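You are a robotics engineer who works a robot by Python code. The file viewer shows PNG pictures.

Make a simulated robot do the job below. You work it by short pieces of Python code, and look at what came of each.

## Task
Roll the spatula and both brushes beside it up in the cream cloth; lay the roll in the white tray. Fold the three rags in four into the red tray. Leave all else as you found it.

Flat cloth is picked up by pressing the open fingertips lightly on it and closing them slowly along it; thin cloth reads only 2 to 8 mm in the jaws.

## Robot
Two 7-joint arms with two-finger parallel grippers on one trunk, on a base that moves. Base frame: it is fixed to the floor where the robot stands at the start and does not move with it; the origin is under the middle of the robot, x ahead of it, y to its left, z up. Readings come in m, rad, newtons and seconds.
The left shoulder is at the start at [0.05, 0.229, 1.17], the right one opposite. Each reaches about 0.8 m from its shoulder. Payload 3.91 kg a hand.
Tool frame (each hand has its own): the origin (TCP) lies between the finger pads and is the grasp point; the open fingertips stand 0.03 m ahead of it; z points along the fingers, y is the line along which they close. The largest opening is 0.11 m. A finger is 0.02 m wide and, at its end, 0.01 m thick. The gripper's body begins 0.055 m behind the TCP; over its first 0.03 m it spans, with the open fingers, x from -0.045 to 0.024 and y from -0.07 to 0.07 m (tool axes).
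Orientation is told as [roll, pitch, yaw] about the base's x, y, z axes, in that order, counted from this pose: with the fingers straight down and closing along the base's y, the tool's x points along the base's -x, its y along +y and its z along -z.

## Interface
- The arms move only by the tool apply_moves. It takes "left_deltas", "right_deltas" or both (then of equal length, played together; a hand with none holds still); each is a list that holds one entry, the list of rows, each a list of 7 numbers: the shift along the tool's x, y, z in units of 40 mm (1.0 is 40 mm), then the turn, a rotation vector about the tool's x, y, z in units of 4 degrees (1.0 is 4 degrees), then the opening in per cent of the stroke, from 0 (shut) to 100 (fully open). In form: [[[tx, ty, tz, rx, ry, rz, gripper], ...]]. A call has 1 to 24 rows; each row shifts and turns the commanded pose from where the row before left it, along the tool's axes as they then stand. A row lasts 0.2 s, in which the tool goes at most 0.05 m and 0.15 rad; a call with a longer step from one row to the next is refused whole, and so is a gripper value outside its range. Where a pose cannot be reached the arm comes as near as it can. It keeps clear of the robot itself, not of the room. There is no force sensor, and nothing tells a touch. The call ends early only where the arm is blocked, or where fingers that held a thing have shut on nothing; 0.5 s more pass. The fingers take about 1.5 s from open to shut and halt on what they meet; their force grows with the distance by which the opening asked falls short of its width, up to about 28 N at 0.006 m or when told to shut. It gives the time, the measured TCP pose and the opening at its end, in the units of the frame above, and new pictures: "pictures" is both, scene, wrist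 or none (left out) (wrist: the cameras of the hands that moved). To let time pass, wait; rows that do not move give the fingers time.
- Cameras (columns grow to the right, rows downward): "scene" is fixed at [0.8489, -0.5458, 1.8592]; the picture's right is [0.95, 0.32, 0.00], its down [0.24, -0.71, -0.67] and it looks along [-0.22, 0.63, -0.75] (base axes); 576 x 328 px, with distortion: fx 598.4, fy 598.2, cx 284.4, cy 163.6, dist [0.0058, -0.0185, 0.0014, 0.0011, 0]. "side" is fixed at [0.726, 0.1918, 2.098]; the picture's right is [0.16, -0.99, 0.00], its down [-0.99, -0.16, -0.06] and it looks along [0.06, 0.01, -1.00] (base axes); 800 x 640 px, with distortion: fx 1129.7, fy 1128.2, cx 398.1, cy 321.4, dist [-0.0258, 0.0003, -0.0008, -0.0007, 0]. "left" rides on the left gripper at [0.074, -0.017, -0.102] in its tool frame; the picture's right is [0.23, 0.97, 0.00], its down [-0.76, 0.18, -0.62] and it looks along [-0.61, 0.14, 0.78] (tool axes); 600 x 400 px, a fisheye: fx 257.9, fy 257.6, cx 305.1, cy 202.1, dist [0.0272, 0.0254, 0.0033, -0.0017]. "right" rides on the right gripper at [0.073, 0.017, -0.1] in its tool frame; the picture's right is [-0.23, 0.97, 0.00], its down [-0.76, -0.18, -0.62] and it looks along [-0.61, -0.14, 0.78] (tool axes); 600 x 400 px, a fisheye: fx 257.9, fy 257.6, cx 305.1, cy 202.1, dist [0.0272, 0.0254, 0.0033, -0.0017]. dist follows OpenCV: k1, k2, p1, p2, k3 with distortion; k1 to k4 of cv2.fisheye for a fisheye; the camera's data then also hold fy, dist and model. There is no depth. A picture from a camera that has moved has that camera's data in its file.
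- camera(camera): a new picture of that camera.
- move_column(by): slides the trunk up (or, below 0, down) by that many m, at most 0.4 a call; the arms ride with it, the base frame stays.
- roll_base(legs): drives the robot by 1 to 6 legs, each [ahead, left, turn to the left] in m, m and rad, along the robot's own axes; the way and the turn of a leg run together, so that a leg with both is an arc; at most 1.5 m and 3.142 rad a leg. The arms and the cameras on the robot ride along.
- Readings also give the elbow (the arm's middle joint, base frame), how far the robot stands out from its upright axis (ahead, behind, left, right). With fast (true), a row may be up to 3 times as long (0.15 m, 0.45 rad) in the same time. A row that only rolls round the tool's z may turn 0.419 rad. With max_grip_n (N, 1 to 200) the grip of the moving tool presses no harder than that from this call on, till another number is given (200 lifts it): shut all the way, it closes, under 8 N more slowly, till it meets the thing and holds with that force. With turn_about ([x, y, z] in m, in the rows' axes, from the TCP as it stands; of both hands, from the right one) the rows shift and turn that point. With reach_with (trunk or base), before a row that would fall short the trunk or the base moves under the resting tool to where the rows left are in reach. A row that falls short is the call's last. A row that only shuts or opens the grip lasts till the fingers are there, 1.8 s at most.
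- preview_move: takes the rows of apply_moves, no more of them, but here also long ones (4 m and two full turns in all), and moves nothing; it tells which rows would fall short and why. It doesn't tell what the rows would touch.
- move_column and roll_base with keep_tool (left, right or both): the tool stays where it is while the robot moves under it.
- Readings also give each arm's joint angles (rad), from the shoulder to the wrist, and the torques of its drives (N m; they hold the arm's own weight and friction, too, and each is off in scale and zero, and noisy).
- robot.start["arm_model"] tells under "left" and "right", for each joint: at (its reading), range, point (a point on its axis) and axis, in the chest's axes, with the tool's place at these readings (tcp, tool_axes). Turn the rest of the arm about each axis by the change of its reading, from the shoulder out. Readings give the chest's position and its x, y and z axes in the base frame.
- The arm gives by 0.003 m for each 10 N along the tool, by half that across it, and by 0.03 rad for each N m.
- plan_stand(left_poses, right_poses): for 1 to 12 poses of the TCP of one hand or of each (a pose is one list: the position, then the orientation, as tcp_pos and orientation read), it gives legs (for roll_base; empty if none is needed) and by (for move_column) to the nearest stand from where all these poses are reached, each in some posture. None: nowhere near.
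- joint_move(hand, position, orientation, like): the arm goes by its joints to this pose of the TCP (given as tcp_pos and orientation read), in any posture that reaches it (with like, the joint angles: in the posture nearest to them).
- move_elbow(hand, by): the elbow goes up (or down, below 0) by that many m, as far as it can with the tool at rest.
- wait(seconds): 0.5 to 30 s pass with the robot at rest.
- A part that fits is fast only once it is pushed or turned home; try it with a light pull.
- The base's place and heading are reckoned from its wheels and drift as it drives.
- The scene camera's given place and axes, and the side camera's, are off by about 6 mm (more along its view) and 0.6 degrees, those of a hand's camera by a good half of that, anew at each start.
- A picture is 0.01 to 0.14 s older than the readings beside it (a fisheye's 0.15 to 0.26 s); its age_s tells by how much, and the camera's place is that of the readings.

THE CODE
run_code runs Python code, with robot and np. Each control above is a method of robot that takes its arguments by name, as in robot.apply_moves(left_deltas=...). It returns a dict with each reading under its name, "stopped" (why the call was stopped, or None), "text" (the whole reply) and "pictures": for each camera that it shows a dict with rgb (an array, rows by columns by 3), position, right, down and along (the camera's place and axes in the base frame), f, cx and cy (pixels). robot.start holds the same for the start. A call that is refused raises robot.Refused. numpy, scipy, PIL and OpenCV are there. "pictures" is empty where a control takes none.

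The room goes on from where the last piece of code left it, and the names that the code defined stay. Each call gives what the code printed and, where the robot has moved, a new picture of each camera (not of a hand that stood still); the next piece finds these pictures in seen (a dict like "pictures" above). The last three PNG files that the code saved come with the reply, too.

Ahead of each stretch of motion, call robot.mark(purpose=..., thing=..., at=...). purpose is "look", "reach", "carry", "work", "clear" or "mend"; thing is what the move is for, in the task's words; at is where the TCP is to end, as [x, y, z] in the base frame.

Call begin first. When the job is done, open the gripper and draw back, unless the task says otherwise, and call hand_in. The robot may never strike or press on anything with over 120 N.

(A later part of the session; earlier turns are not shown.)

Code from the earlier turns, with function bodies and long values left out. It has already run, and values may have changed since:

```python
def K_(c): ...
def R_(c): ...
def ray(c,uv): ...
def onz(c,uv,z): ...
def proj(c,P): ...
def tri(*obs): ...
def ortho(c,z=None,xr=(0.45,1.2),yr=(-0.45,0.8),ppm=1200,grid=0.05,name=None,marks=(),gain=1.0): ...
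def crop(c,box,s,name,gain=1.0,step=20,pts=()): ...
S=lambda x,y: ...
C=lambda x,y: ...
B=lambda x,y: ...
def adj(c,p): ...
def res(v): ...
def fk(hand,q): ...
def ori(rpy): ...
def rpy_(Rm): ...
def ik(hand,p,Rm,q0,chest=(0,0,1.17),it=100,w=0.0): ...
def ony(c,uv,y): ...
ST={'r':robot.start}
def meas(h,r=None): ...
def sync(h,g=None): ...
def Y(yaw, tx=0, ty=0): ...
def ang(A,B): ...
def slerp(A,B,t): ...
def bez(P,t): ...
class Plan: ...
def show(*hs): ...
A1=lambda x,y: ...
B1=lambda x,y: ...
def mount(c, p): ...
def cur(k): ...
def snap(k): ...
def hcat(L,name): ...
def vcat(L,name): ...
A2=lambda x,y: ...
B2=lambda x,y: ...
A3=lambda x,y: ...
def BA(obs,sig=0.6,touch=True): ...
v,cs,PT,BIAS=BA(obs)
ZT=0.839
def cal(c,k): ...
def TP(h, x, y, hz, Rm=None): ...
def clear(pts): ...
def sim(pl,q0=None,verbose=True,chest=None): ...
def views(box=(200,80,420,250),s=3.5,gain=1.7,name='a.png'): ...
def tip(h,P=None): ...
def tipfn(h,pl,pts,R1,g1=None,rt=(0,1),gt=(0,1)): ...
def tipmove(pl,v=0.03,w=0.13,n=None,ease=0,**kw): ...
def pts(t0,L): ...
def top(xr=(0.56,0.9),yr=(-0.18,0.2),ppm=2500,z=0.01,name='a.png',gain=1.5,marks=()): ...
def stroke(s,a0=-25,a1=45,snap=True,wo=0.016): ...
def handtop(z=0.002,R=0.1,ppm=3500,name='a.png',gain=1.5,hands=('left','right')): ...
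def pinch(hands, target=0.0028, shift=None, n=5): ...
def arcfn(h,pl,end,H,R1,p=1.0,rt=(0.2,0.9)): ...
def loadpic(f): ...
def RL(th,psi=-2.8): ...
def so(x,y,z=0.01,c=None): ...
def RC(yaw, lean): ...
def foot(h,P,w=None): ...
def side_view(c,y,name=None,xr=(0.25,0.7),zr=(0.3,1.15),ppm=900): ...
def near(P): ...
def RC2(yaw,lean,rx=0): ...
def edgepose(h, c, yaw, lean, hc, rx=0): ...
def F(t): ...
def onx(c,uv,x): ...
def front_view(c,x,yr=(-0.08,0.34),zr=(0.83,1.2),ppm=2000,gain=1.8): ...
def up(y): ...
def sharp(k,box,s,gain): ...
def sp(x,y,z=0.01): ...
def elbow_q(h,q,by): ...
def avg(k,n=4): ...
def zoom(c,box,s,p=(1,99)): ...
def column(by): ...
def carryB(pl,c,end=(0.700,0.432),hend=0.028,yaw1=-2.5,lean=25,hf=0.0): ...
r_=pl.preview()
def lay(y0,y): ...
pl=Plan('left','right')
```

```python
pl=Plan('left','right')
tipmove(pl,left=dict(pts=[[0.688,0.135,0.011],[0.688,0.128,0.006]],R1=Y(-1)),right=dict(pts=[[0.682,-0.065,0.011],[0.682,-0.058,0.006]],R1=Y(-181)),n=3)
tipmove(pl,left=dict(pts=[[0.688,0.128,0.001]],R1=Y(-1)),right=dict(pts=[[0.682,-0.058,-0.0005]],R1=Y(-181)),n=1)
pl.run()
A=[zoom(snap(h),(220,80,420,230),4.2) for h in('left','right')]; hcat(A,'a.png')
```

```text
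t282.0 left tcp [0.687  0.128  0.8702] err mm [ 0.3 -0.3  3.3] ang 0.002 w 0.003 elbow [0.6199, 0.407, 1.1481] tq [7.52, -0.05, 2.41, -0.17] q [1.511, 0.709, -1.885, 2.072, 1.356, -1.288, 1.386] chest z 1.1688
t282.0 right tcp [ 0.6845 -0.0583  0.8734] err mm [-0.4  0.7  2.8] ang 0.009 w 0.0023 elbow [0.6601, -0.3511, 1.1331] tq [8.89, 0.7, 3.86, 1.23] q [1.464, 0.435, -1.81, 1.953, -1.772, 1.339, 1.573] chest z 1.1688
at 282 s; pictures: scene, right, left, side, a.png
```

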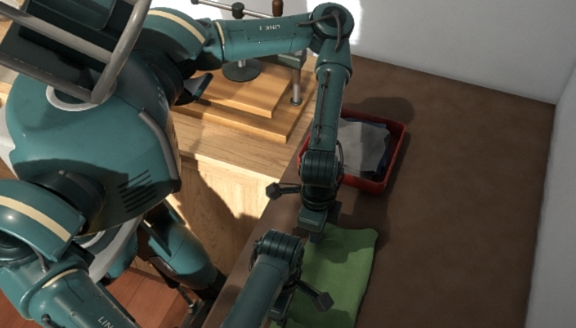

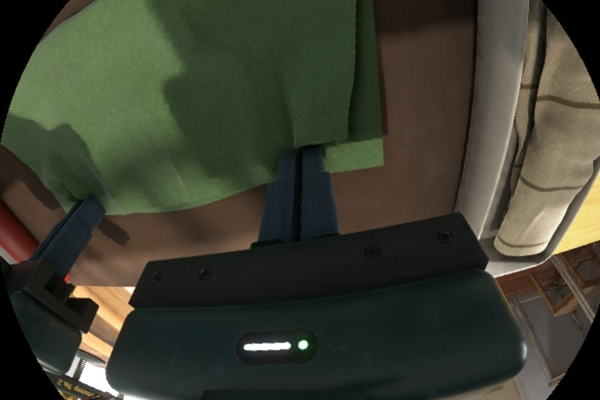

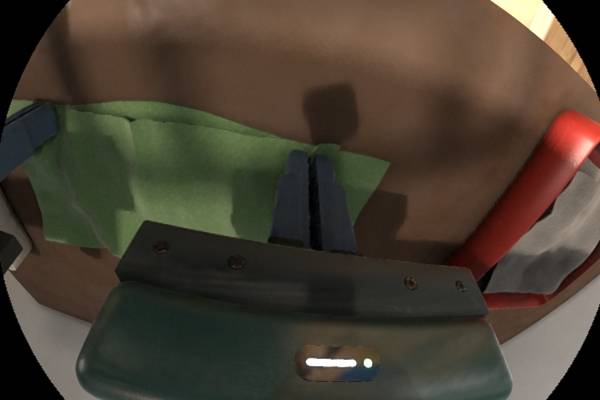

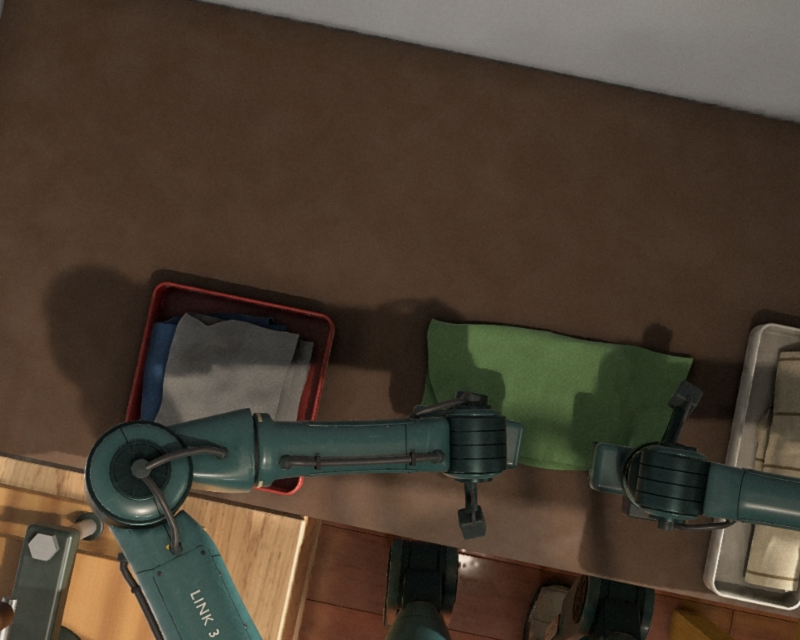

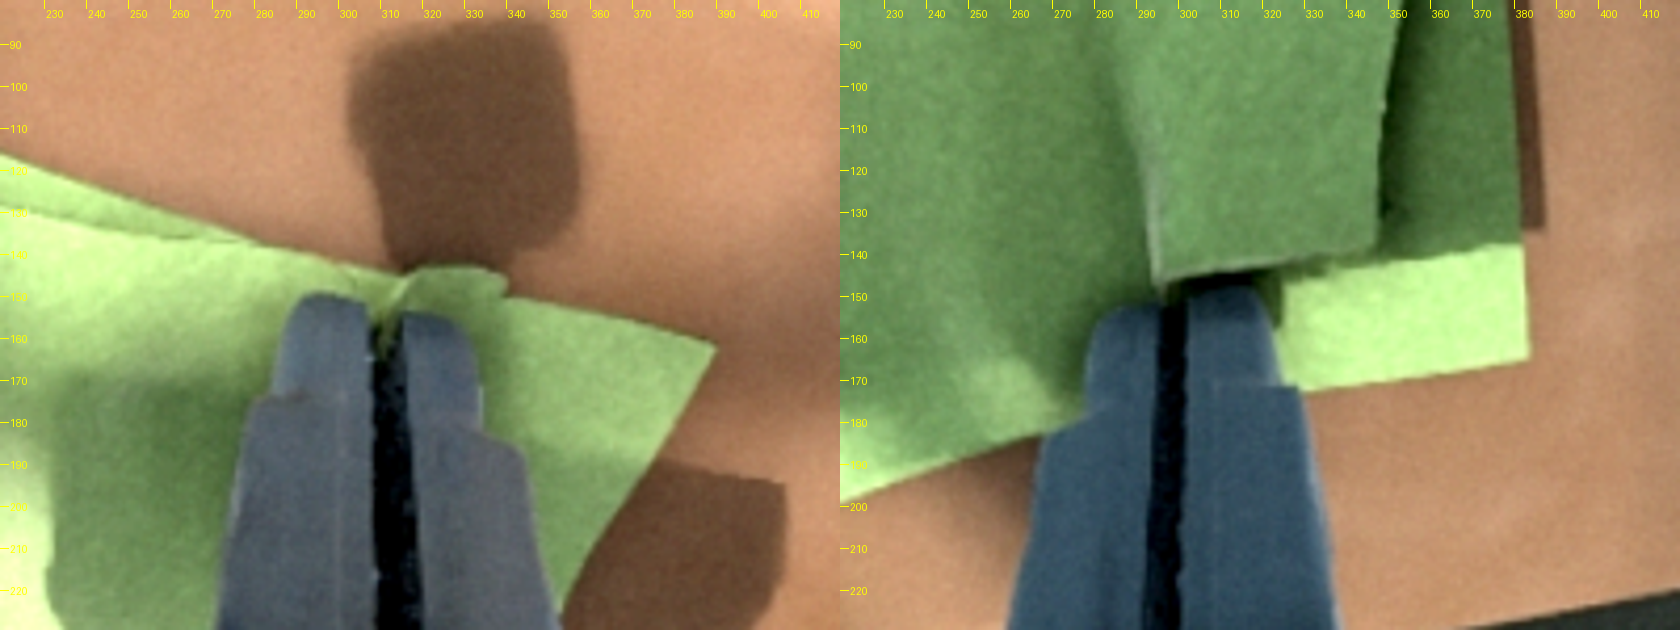

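```python
robot.mark(purpose='work',thing='green rag: smooth the corners',at=TP('left',0.688,0.151,0.001).round(3).tolist())
pl=Plan('left','right')
tipmove(pl,left=dict(pts=[[0.688,0.151,0.0015]],R1=Y(-1),g1=0.033),right=dict(pts=[[0.682,-0.080,0.0]],R1=Y(-181),g1=0.032),n=6)
pl.run()
A=[zoom(snap(h),(220,80,420,230),4.2) for h in('left','right')]; hcat(A,'a.png')
```

```text
t283.4 left tcp [0.6867 0.1485 0.8705] err mm [-0.  -2.8  3.1] ang 0.004 w 0.0327 elbow [0.6061, 0.4249, 1.15] tq [8.0, 1.8, 1.65, -0.92] q [1.513, 0.78, -1.892, 2.094, 1.347, -1.276, 1.337] chest z 1.17
t283.4 right tcp [ 0.6852 -0.078   0.8736] err mm [0.3 3.  2.5] ang 0.010 w 0.0319 elbow [0.653, -0.369, 1.139] tq [8.96, 2.55, 3.02, 0.87] q [1.48, 0.497, -1.833, 1.99, -1.773, 1.318, 1.541] chest z 1.17
at 283 s; pictures: scene, right, left, side, a.png
```

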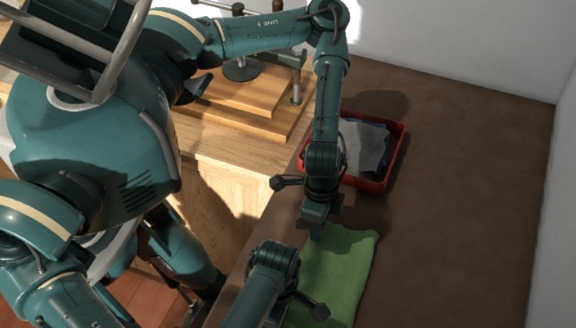

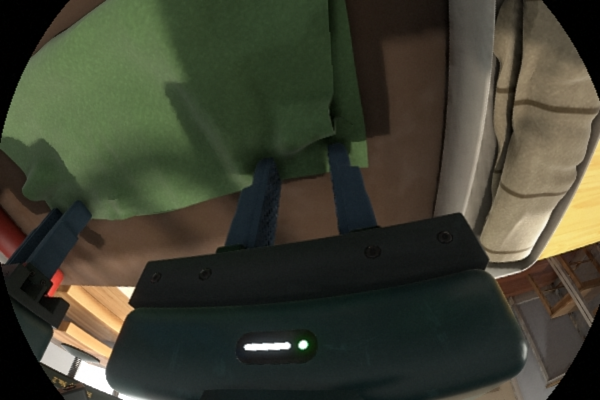

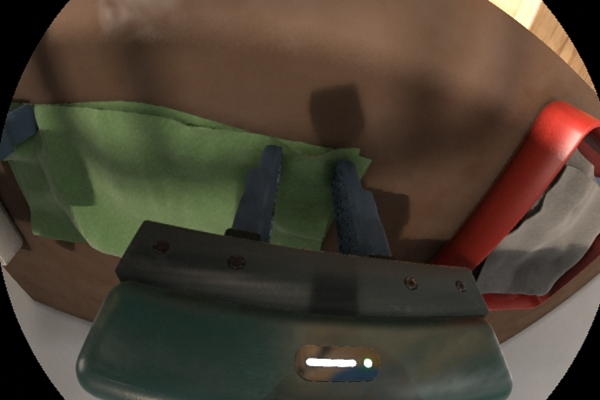

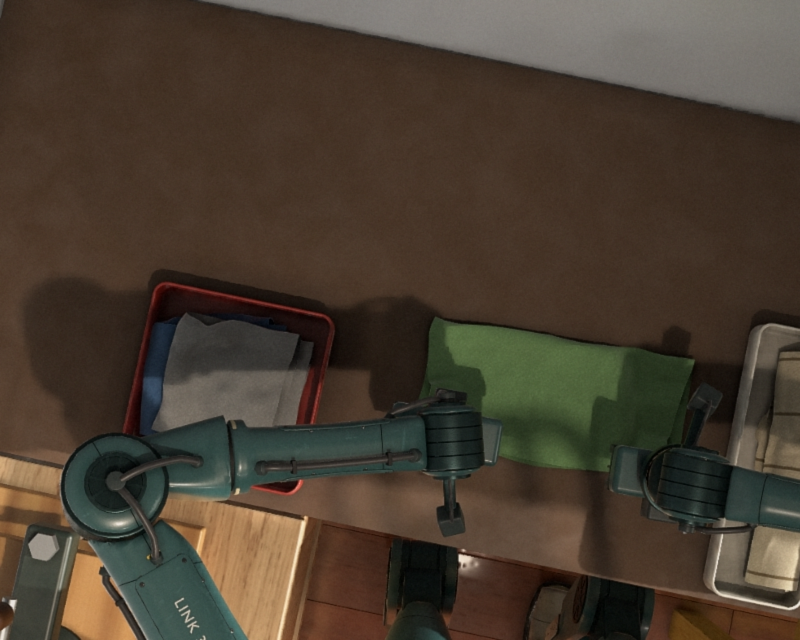

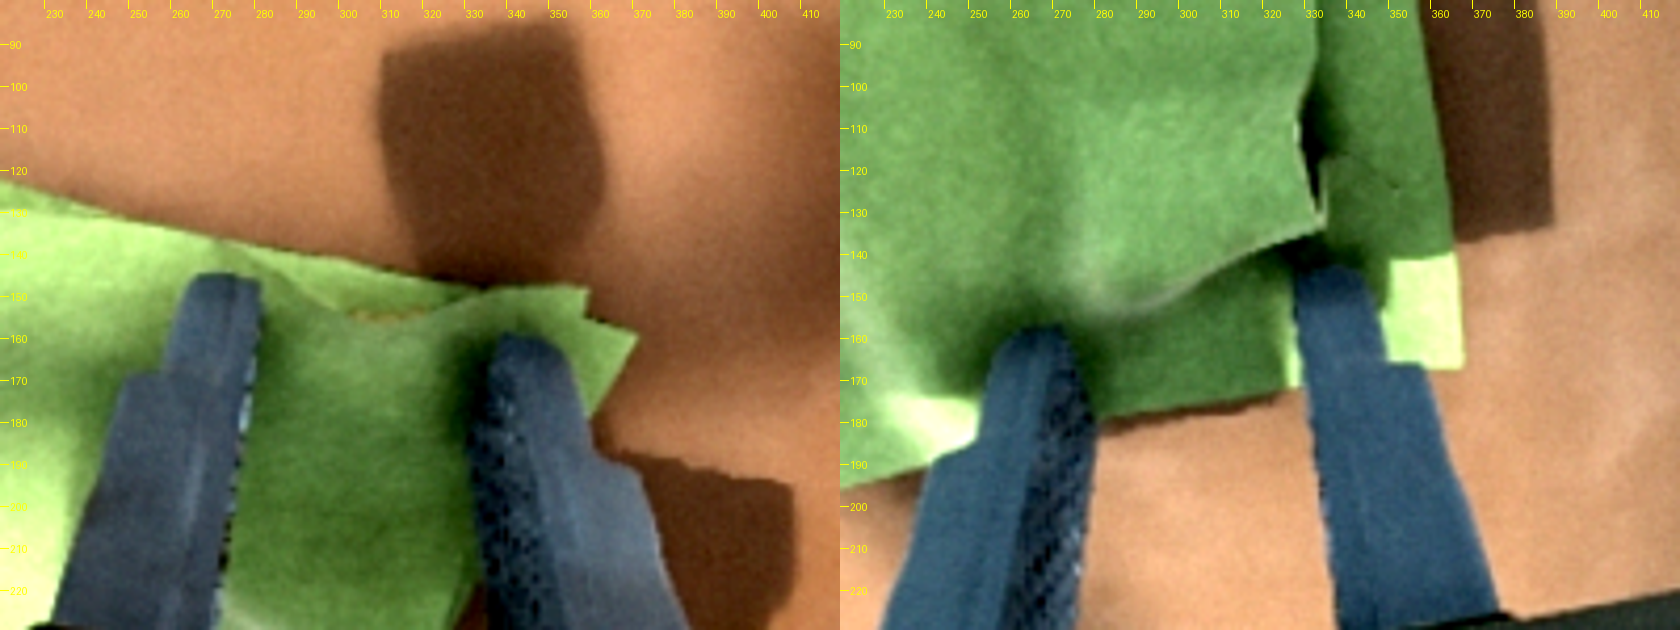

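```python
cR=avg('right'); cL=avg('left')
p,Rm=meas('right'); w=ST['r']['right_width']
mk=[p+BIAS['right']+Rm@[x,s*w/2,0.03] for x in(-.01,.01) for s in(-1,1)]
ortho(cR,z=ZT+0.004,xr=(0.65,0.76),yr=(-0.14,-0.03),ppm=8500,grid=0.01,gain=2.2,marks=mk,name='a.png')
zoom(cR,(260,70,380,190),9).save('b.png')
zoom(cL,(0,85,90,205),8).save('c.png')
```

```text
at 283 s; pictures: a.png, b.png, c.png
```

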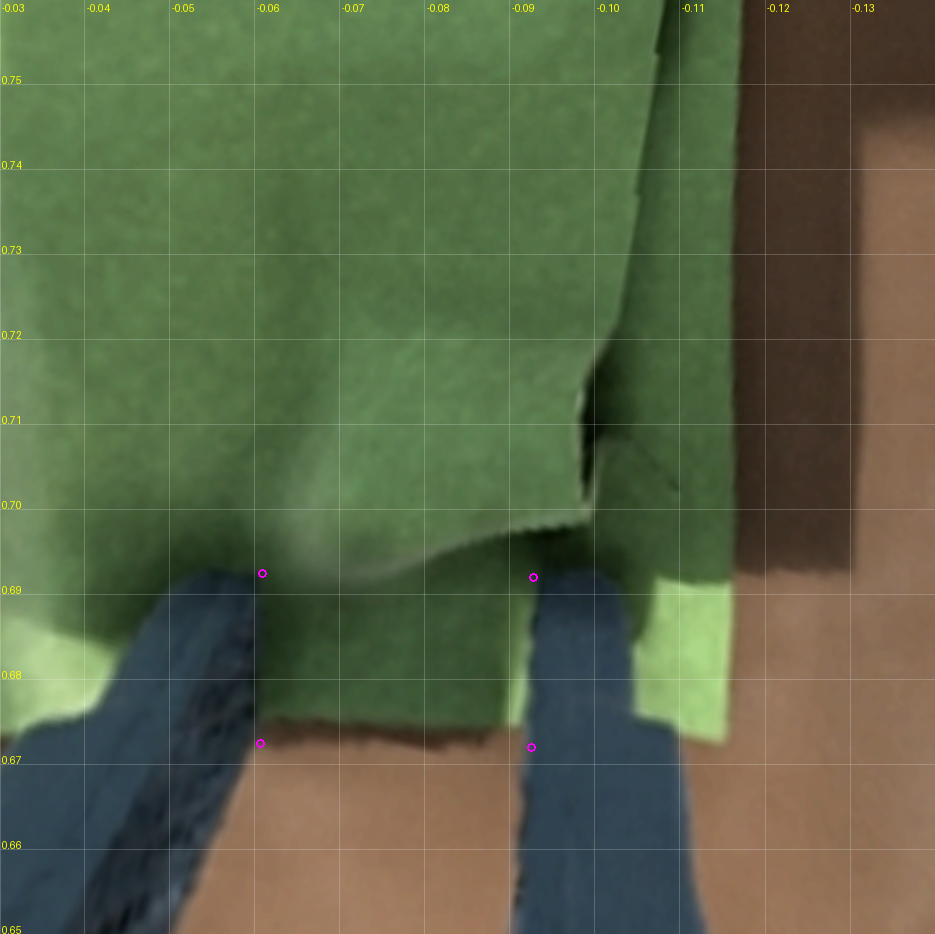

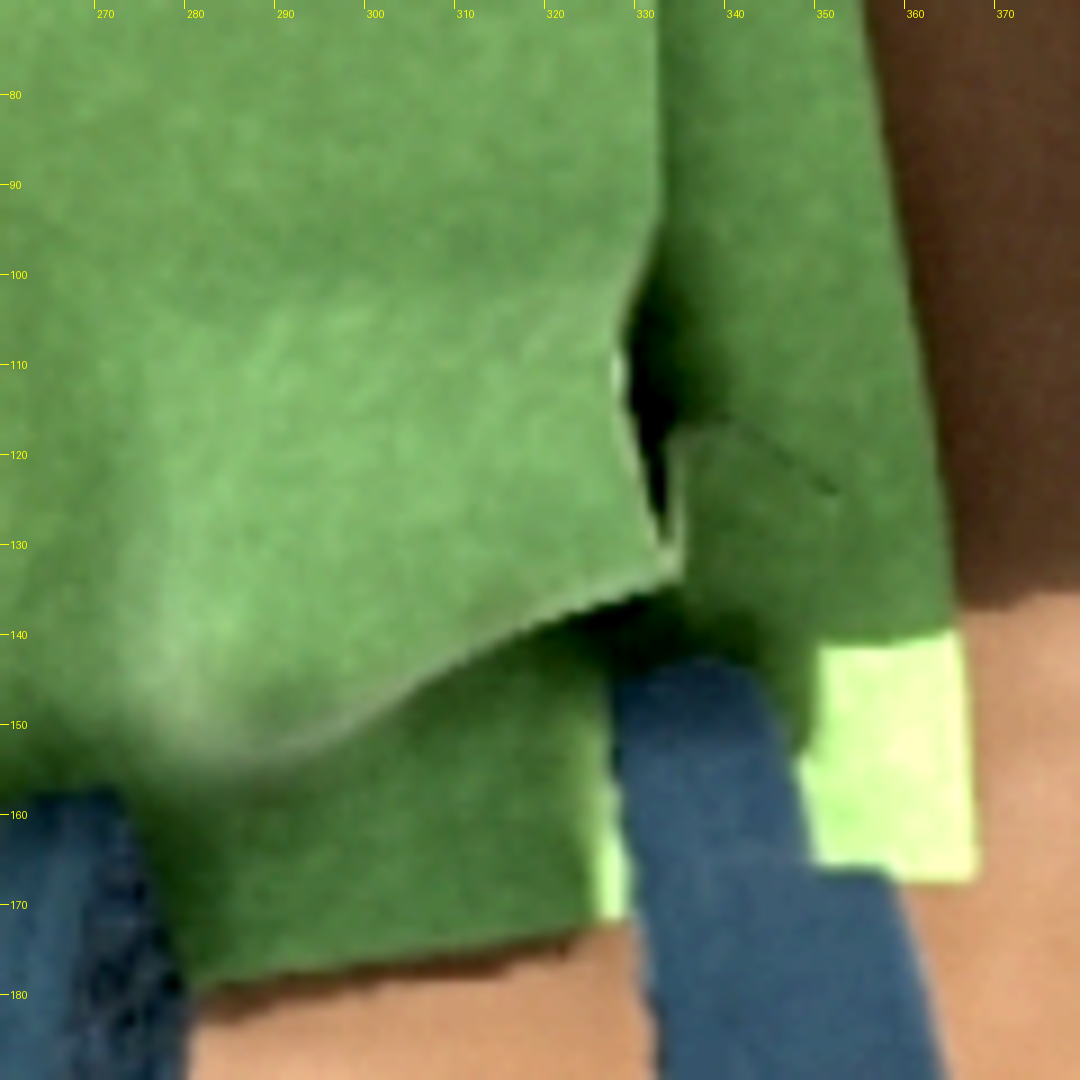

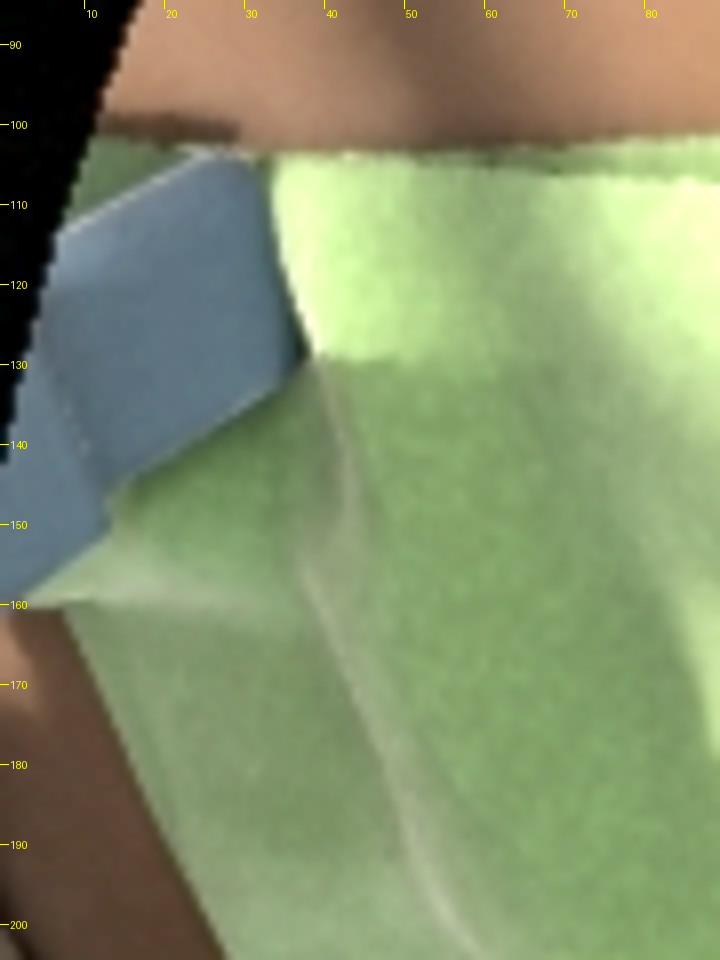

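```python
robot.mark(purpose='reach',thing='green rag',at=TP('left',0.742,0.030,0.0).round(3).tolist())
pl=Plan('left','right'); tL=tip('left'); tR=tip('right')
tipmove(pl,left=dict(pts=[tL+[0,0,0.06],[0.70,0.13,0.06],[0.742,0.030,0.06],[0.742,0.030,0.03]],R1=Y(-0.5),g1=0.07,gt=(0.15,0.9)),right=dict(pts=[tR+[0,0,0.08],[0.70,-0.15,0.11],[0.73,-0.245,0.11]],R1=Y(-180),g1=0.05,gt=(0.3,1)),v=0.035,ease=0.6)
sim(pl); print(np.round([np.linalg.norm((tip('left',a)-tip('right',b))[:2]) for a,b in zip(pl.P['left'],pl.P['right'])],3))
pl.run()
top(xr=(0.6,0.86),yr=(-0.18,0.22),ppm=3200,z=0.005,name='b.png',gain=2.0)
handtop(z=0.004,R=0.17,ppm=2800,name='c.png',hands=('left',))
zoom(snap('right'),(60,40,300,260),4.5).save('a.png')
```

```text
left ik err 0.0001 joint margin 0.40 press clearance 0.090 end q [ 1.53  0.37 -1.8   1.75  1.5  -1.34  1.38] elbow [0.6683 0.3138 1.1552]
right ik err 0.0001 joint margin 0.43 press clearance 9.000 end q [ 1.7   1.   -1.73  2.01 -1.53  1.5   1.01] elbow [ 0.5557 -0.4879  1.1911]
[0.231 0.232 0.233 0.233 0.233 0.235 0.243 0.257 0.275]
t285.6 left tcp [0.7408 0.0299 0.8952] err mm [ 0.1 -0.4 -0.7] ang 0.006 w 0.0695 elbow [0.6689, 0.315, 1.152] tq [12.63, 0.61, 5.13, 0.05] q [1.522, 0.374, -1.784, 1.744, 1.489, -1.351, 1.375] chest z 1.171
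t285.6 right tcp [ 0.7325 -0.247   0.9796] err mm [-0.4 -1.  -1.5] ang 0.011 w 0.05 elbow [0.5539, -0.4899, 1.189] tq [9.34, -0.15, 5.79, 0.1] q [1.688, 1.009, -1.716, 2.016, -1.529, 1.494, 1.002] chest z 1.171
at 286 s; pictures: scene, right, left, side, b.png, c.png, a.png
```

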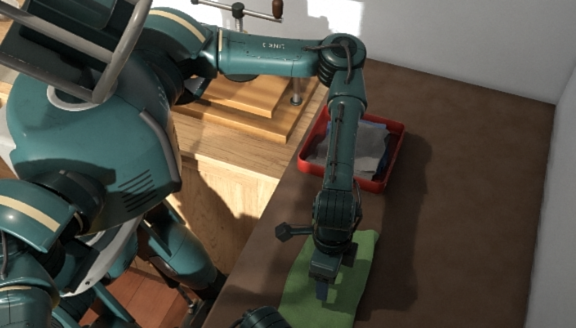

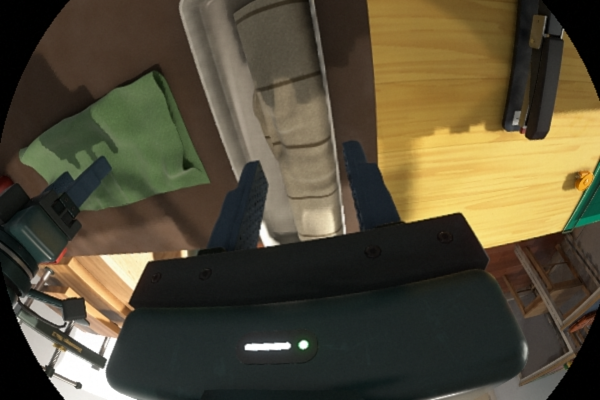

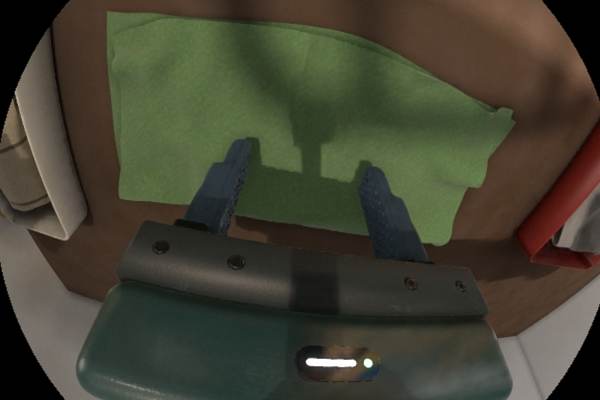

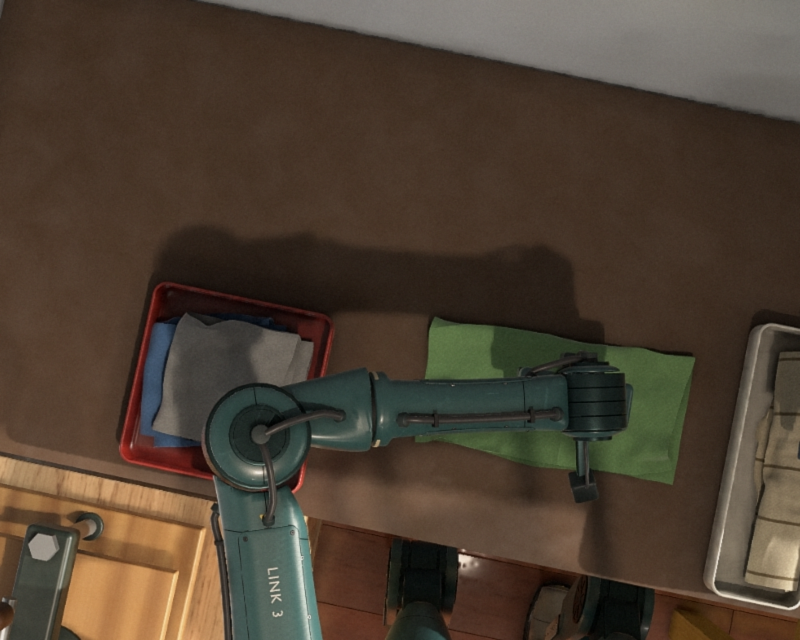

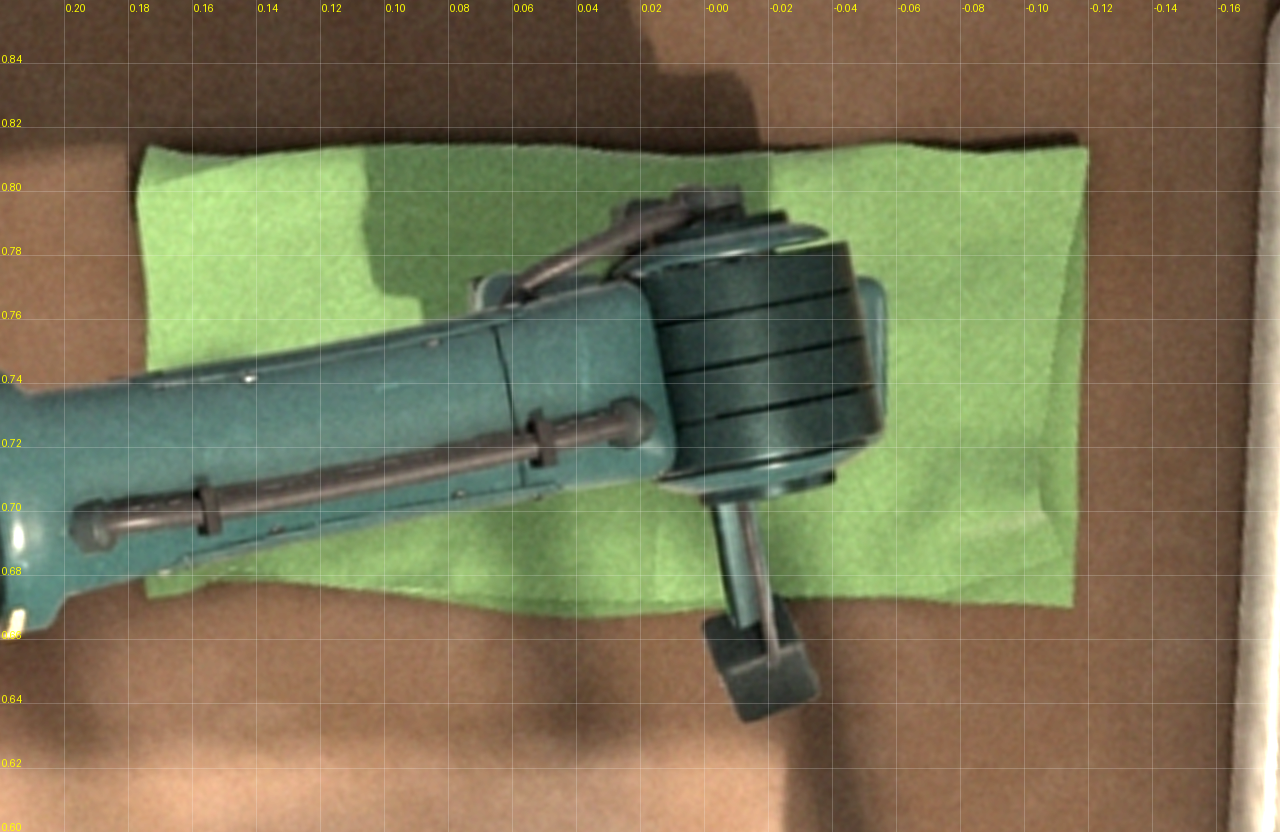

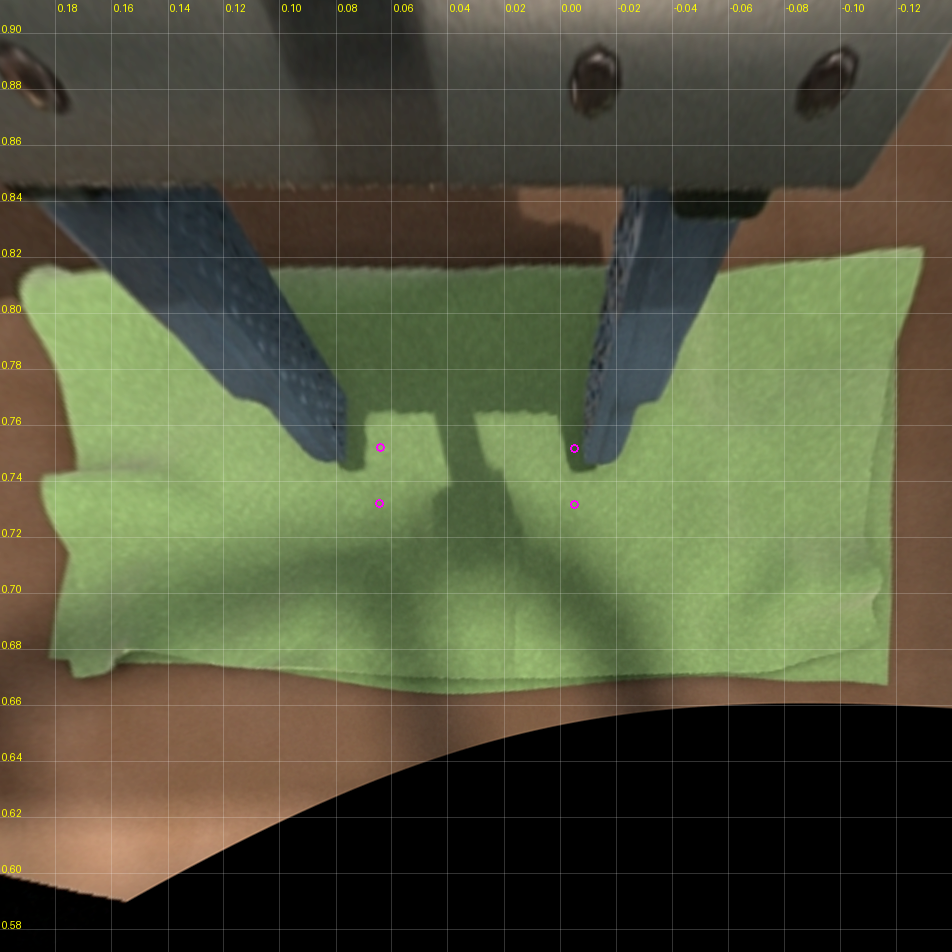

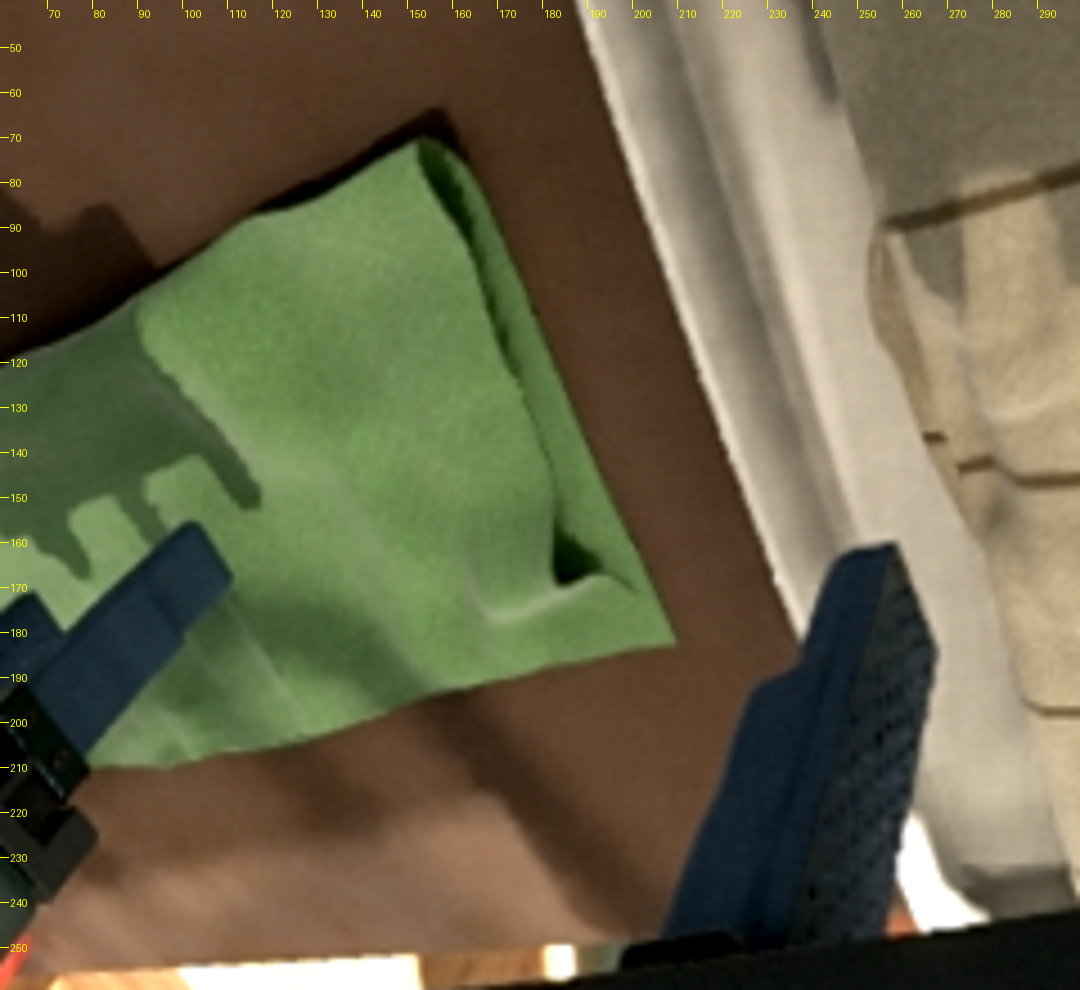

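```python
pl=Plan('left')
tipmove(pl,left=dict(pts=[[0.741,0.028,0.008]],R1=Y(-0.5)),n=1)
tipmove(pl,left=dict(pts=[[0.741,0.028,0.000]],R1=Y(-0.5)),n=1)
pl.run()
pl=Plan('left').to(n=6,left=dict(g=0.022))
tipmove(pl,left=dict(pts=[[0.741,0.028,0.009]],R1=Y(-0.5),g1=0.013),n=2)
pl.to(n=1,left=dict(g=0))
pl.run()
zoom(snap('left'),(50,0,580,300),2.6).save('a.png')
```

```text
t286.5 left tcp [0.7404 0.0282 0.8691] err mm [ 0.7 -0.1  3.2] ang 0.009 w 0.0695 elbow [0.6678, 0.3109, 1.1361] tq [9.47, -1.11, 3.02, -1.16] q [1.47, 0.361, -1.806, 1.716, 1.44, -1.309, 1.374] chest z 1.1712
t294.8 left tcp [0.7401 0.0284 0.8745] err mm [ 0.4  0.1 -0.4] ang 0.007 w 0.0036 elbow [0.6689, 0.3109, 1.1392] tq [12.82, 0.34, 4.9, 0.36] q [1.478, 0.361, -1.798, 1.723, 1.449, -1.326, 1.377] chest z 1.1709
at 295 s; pictures: scene, left, side, a.png
```

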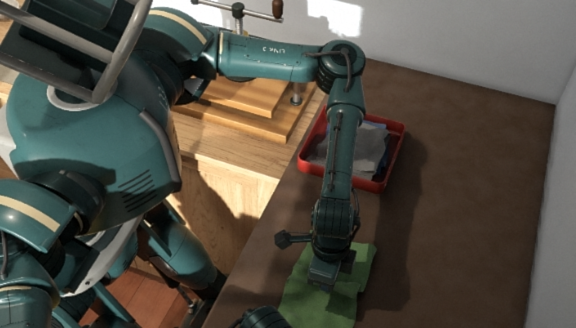

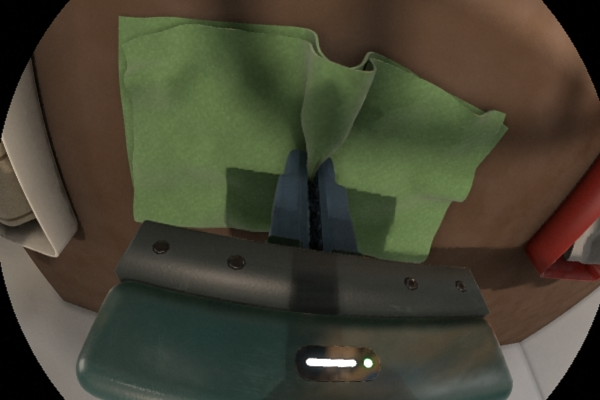

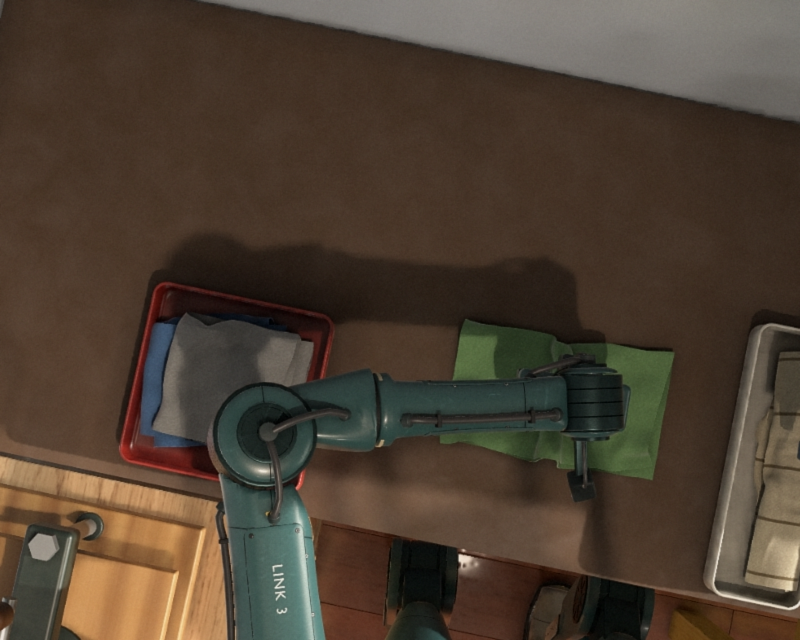

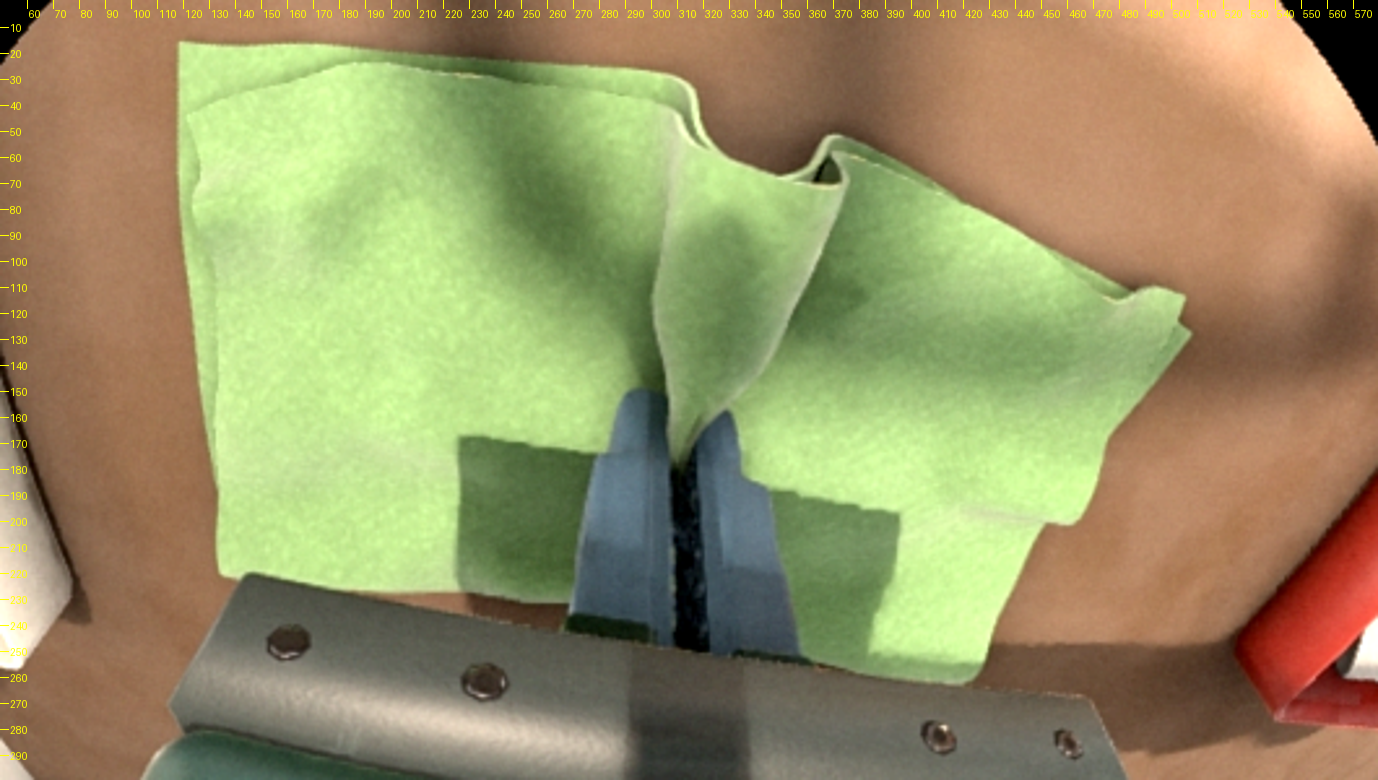

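```python
robot.mark(purpose='work',thing='green rag: second fold',at=TP('left',0.741,0.028,0.11).round(3).tolist())
column(0.10)
zoom(snap('left'),(100,0,520,300),3).save('a.png')
hcat([zoom(snap('scene'),(240,200,380,328),6),zoom(snap('right'),(40,60,300,260),4)],'b.png')
```

```text
None [0.3233, -0.0089, 1.2705] [0.7397, 0.0281, 0.9737] [0.7331, -0.2465, 1.0787] 0.0036 0.05
left diff to shifted cmd [-0.     -0.0002 -0.0012]
right diff to shifted cmd [ 0.0002 -0.0005 -0.0024]
at 297 s; pictures: scene, right, left, side, a.png, b.png
```

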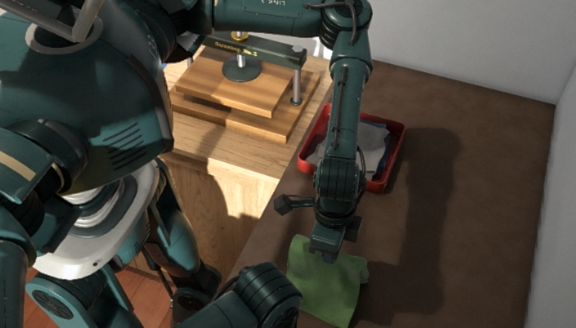

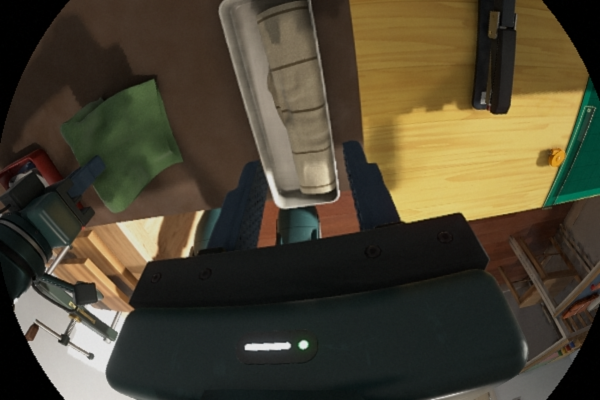

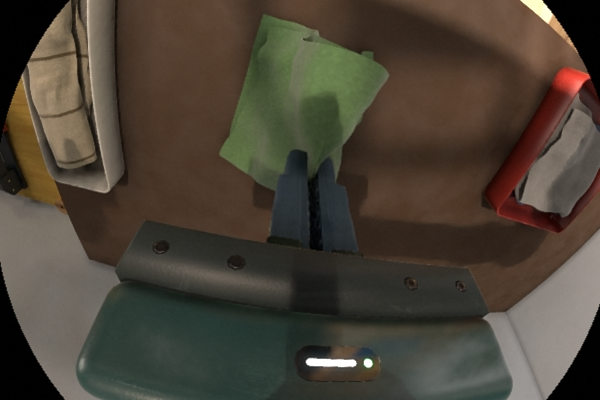

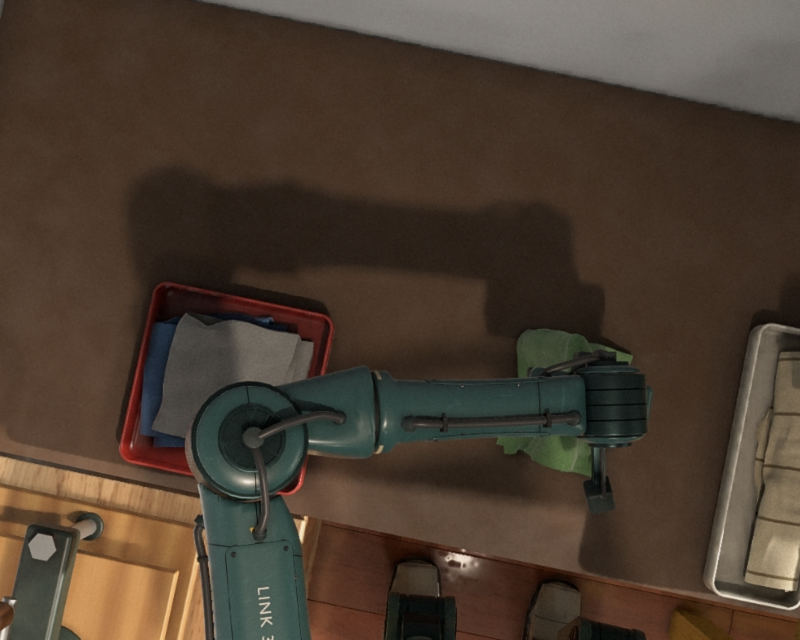

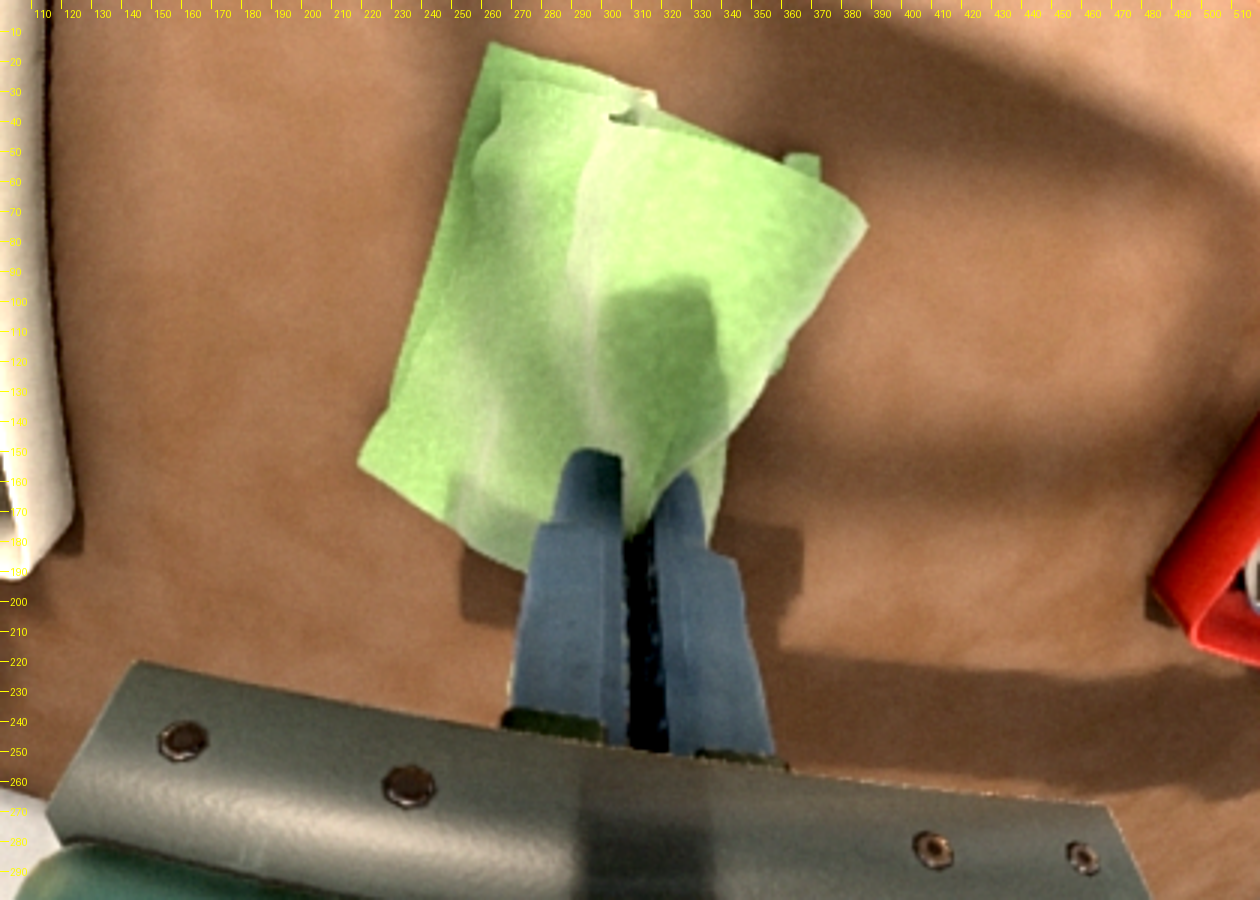

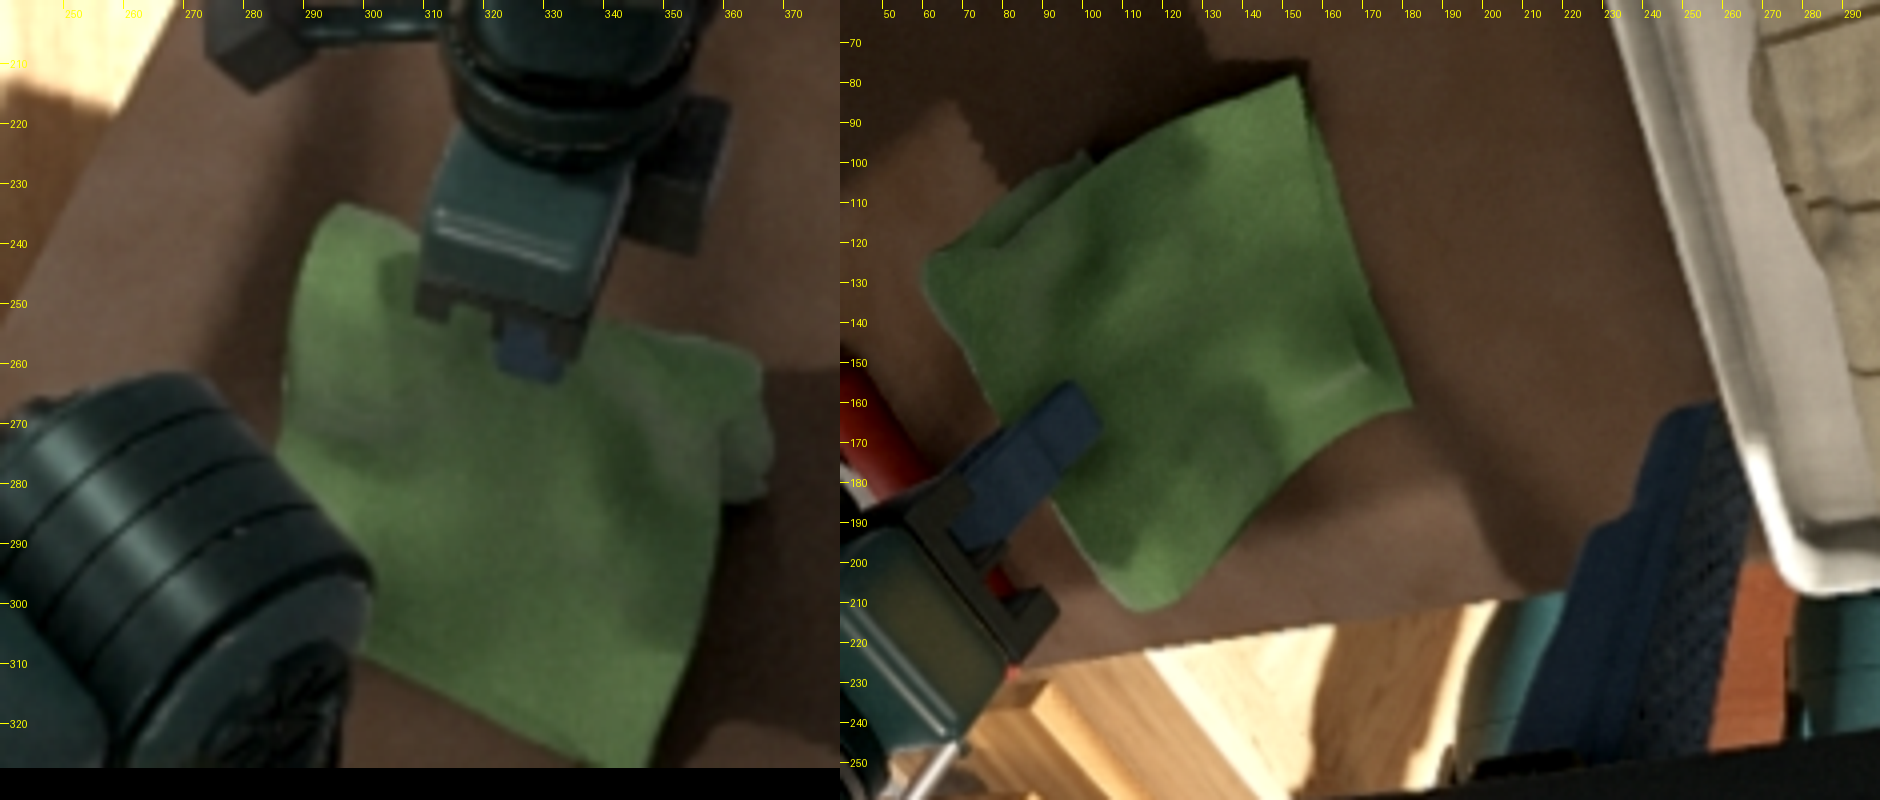

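```python
robot.mark(purpose='carry',thing='green rag',at=TP('left',0.702,0.428,0.06,Y(2,-30)).round(3).tolist())
pl=Plan('left'); c=tip('left')
tipmove(pl,left=dict(pts=[[c[0],c[1]+0.01,0.152],[0.712,0.12,0.152],[0.704,0.235,0.135]],R1=Y(2)),v=0.038,ease=0.4)
tipmove(pl,left=dict(pts=[[0.703,0.29,0.128],[0.702,0.345,0.10]],R1=Y(2,-15)),v=0.024,w=0.1)
sim(pl); pl.run()
zoom(snap('left'),(100,0,520,300),3).save('a.png')
zoom(snap('scene'),(270,80,430,220),6).save('b.png')
top(xr=(0.56,0.85),yr=(0.15,0.54),ppm=3000,z=0.04,name='c.png',gain=1.8)
```

```text
left ik err 0.0001 joint margin 0.42 press clearance 0.062 end q [ 1.5   1.39 -1.89  1.87  1.69 -1.09  0.44] elbow [0.4476 0.5215 1.2588]
t299.8 left tcp [0.6998 0.3532 0.9668] err mm [-0.9  0.1  1.9] ang 0.004 w 0.0036 elbow [0.4449, 0.5219, 1.2579] tq [6.47, 0.99, 4.96, 0.38] q [1.454, 1.396, -1.838, 1.88, 1.681, -1.094, 0.447] chest z 1.2713
at 300 s; pictures: scene, left, side, a.png, b.png, c.png
```

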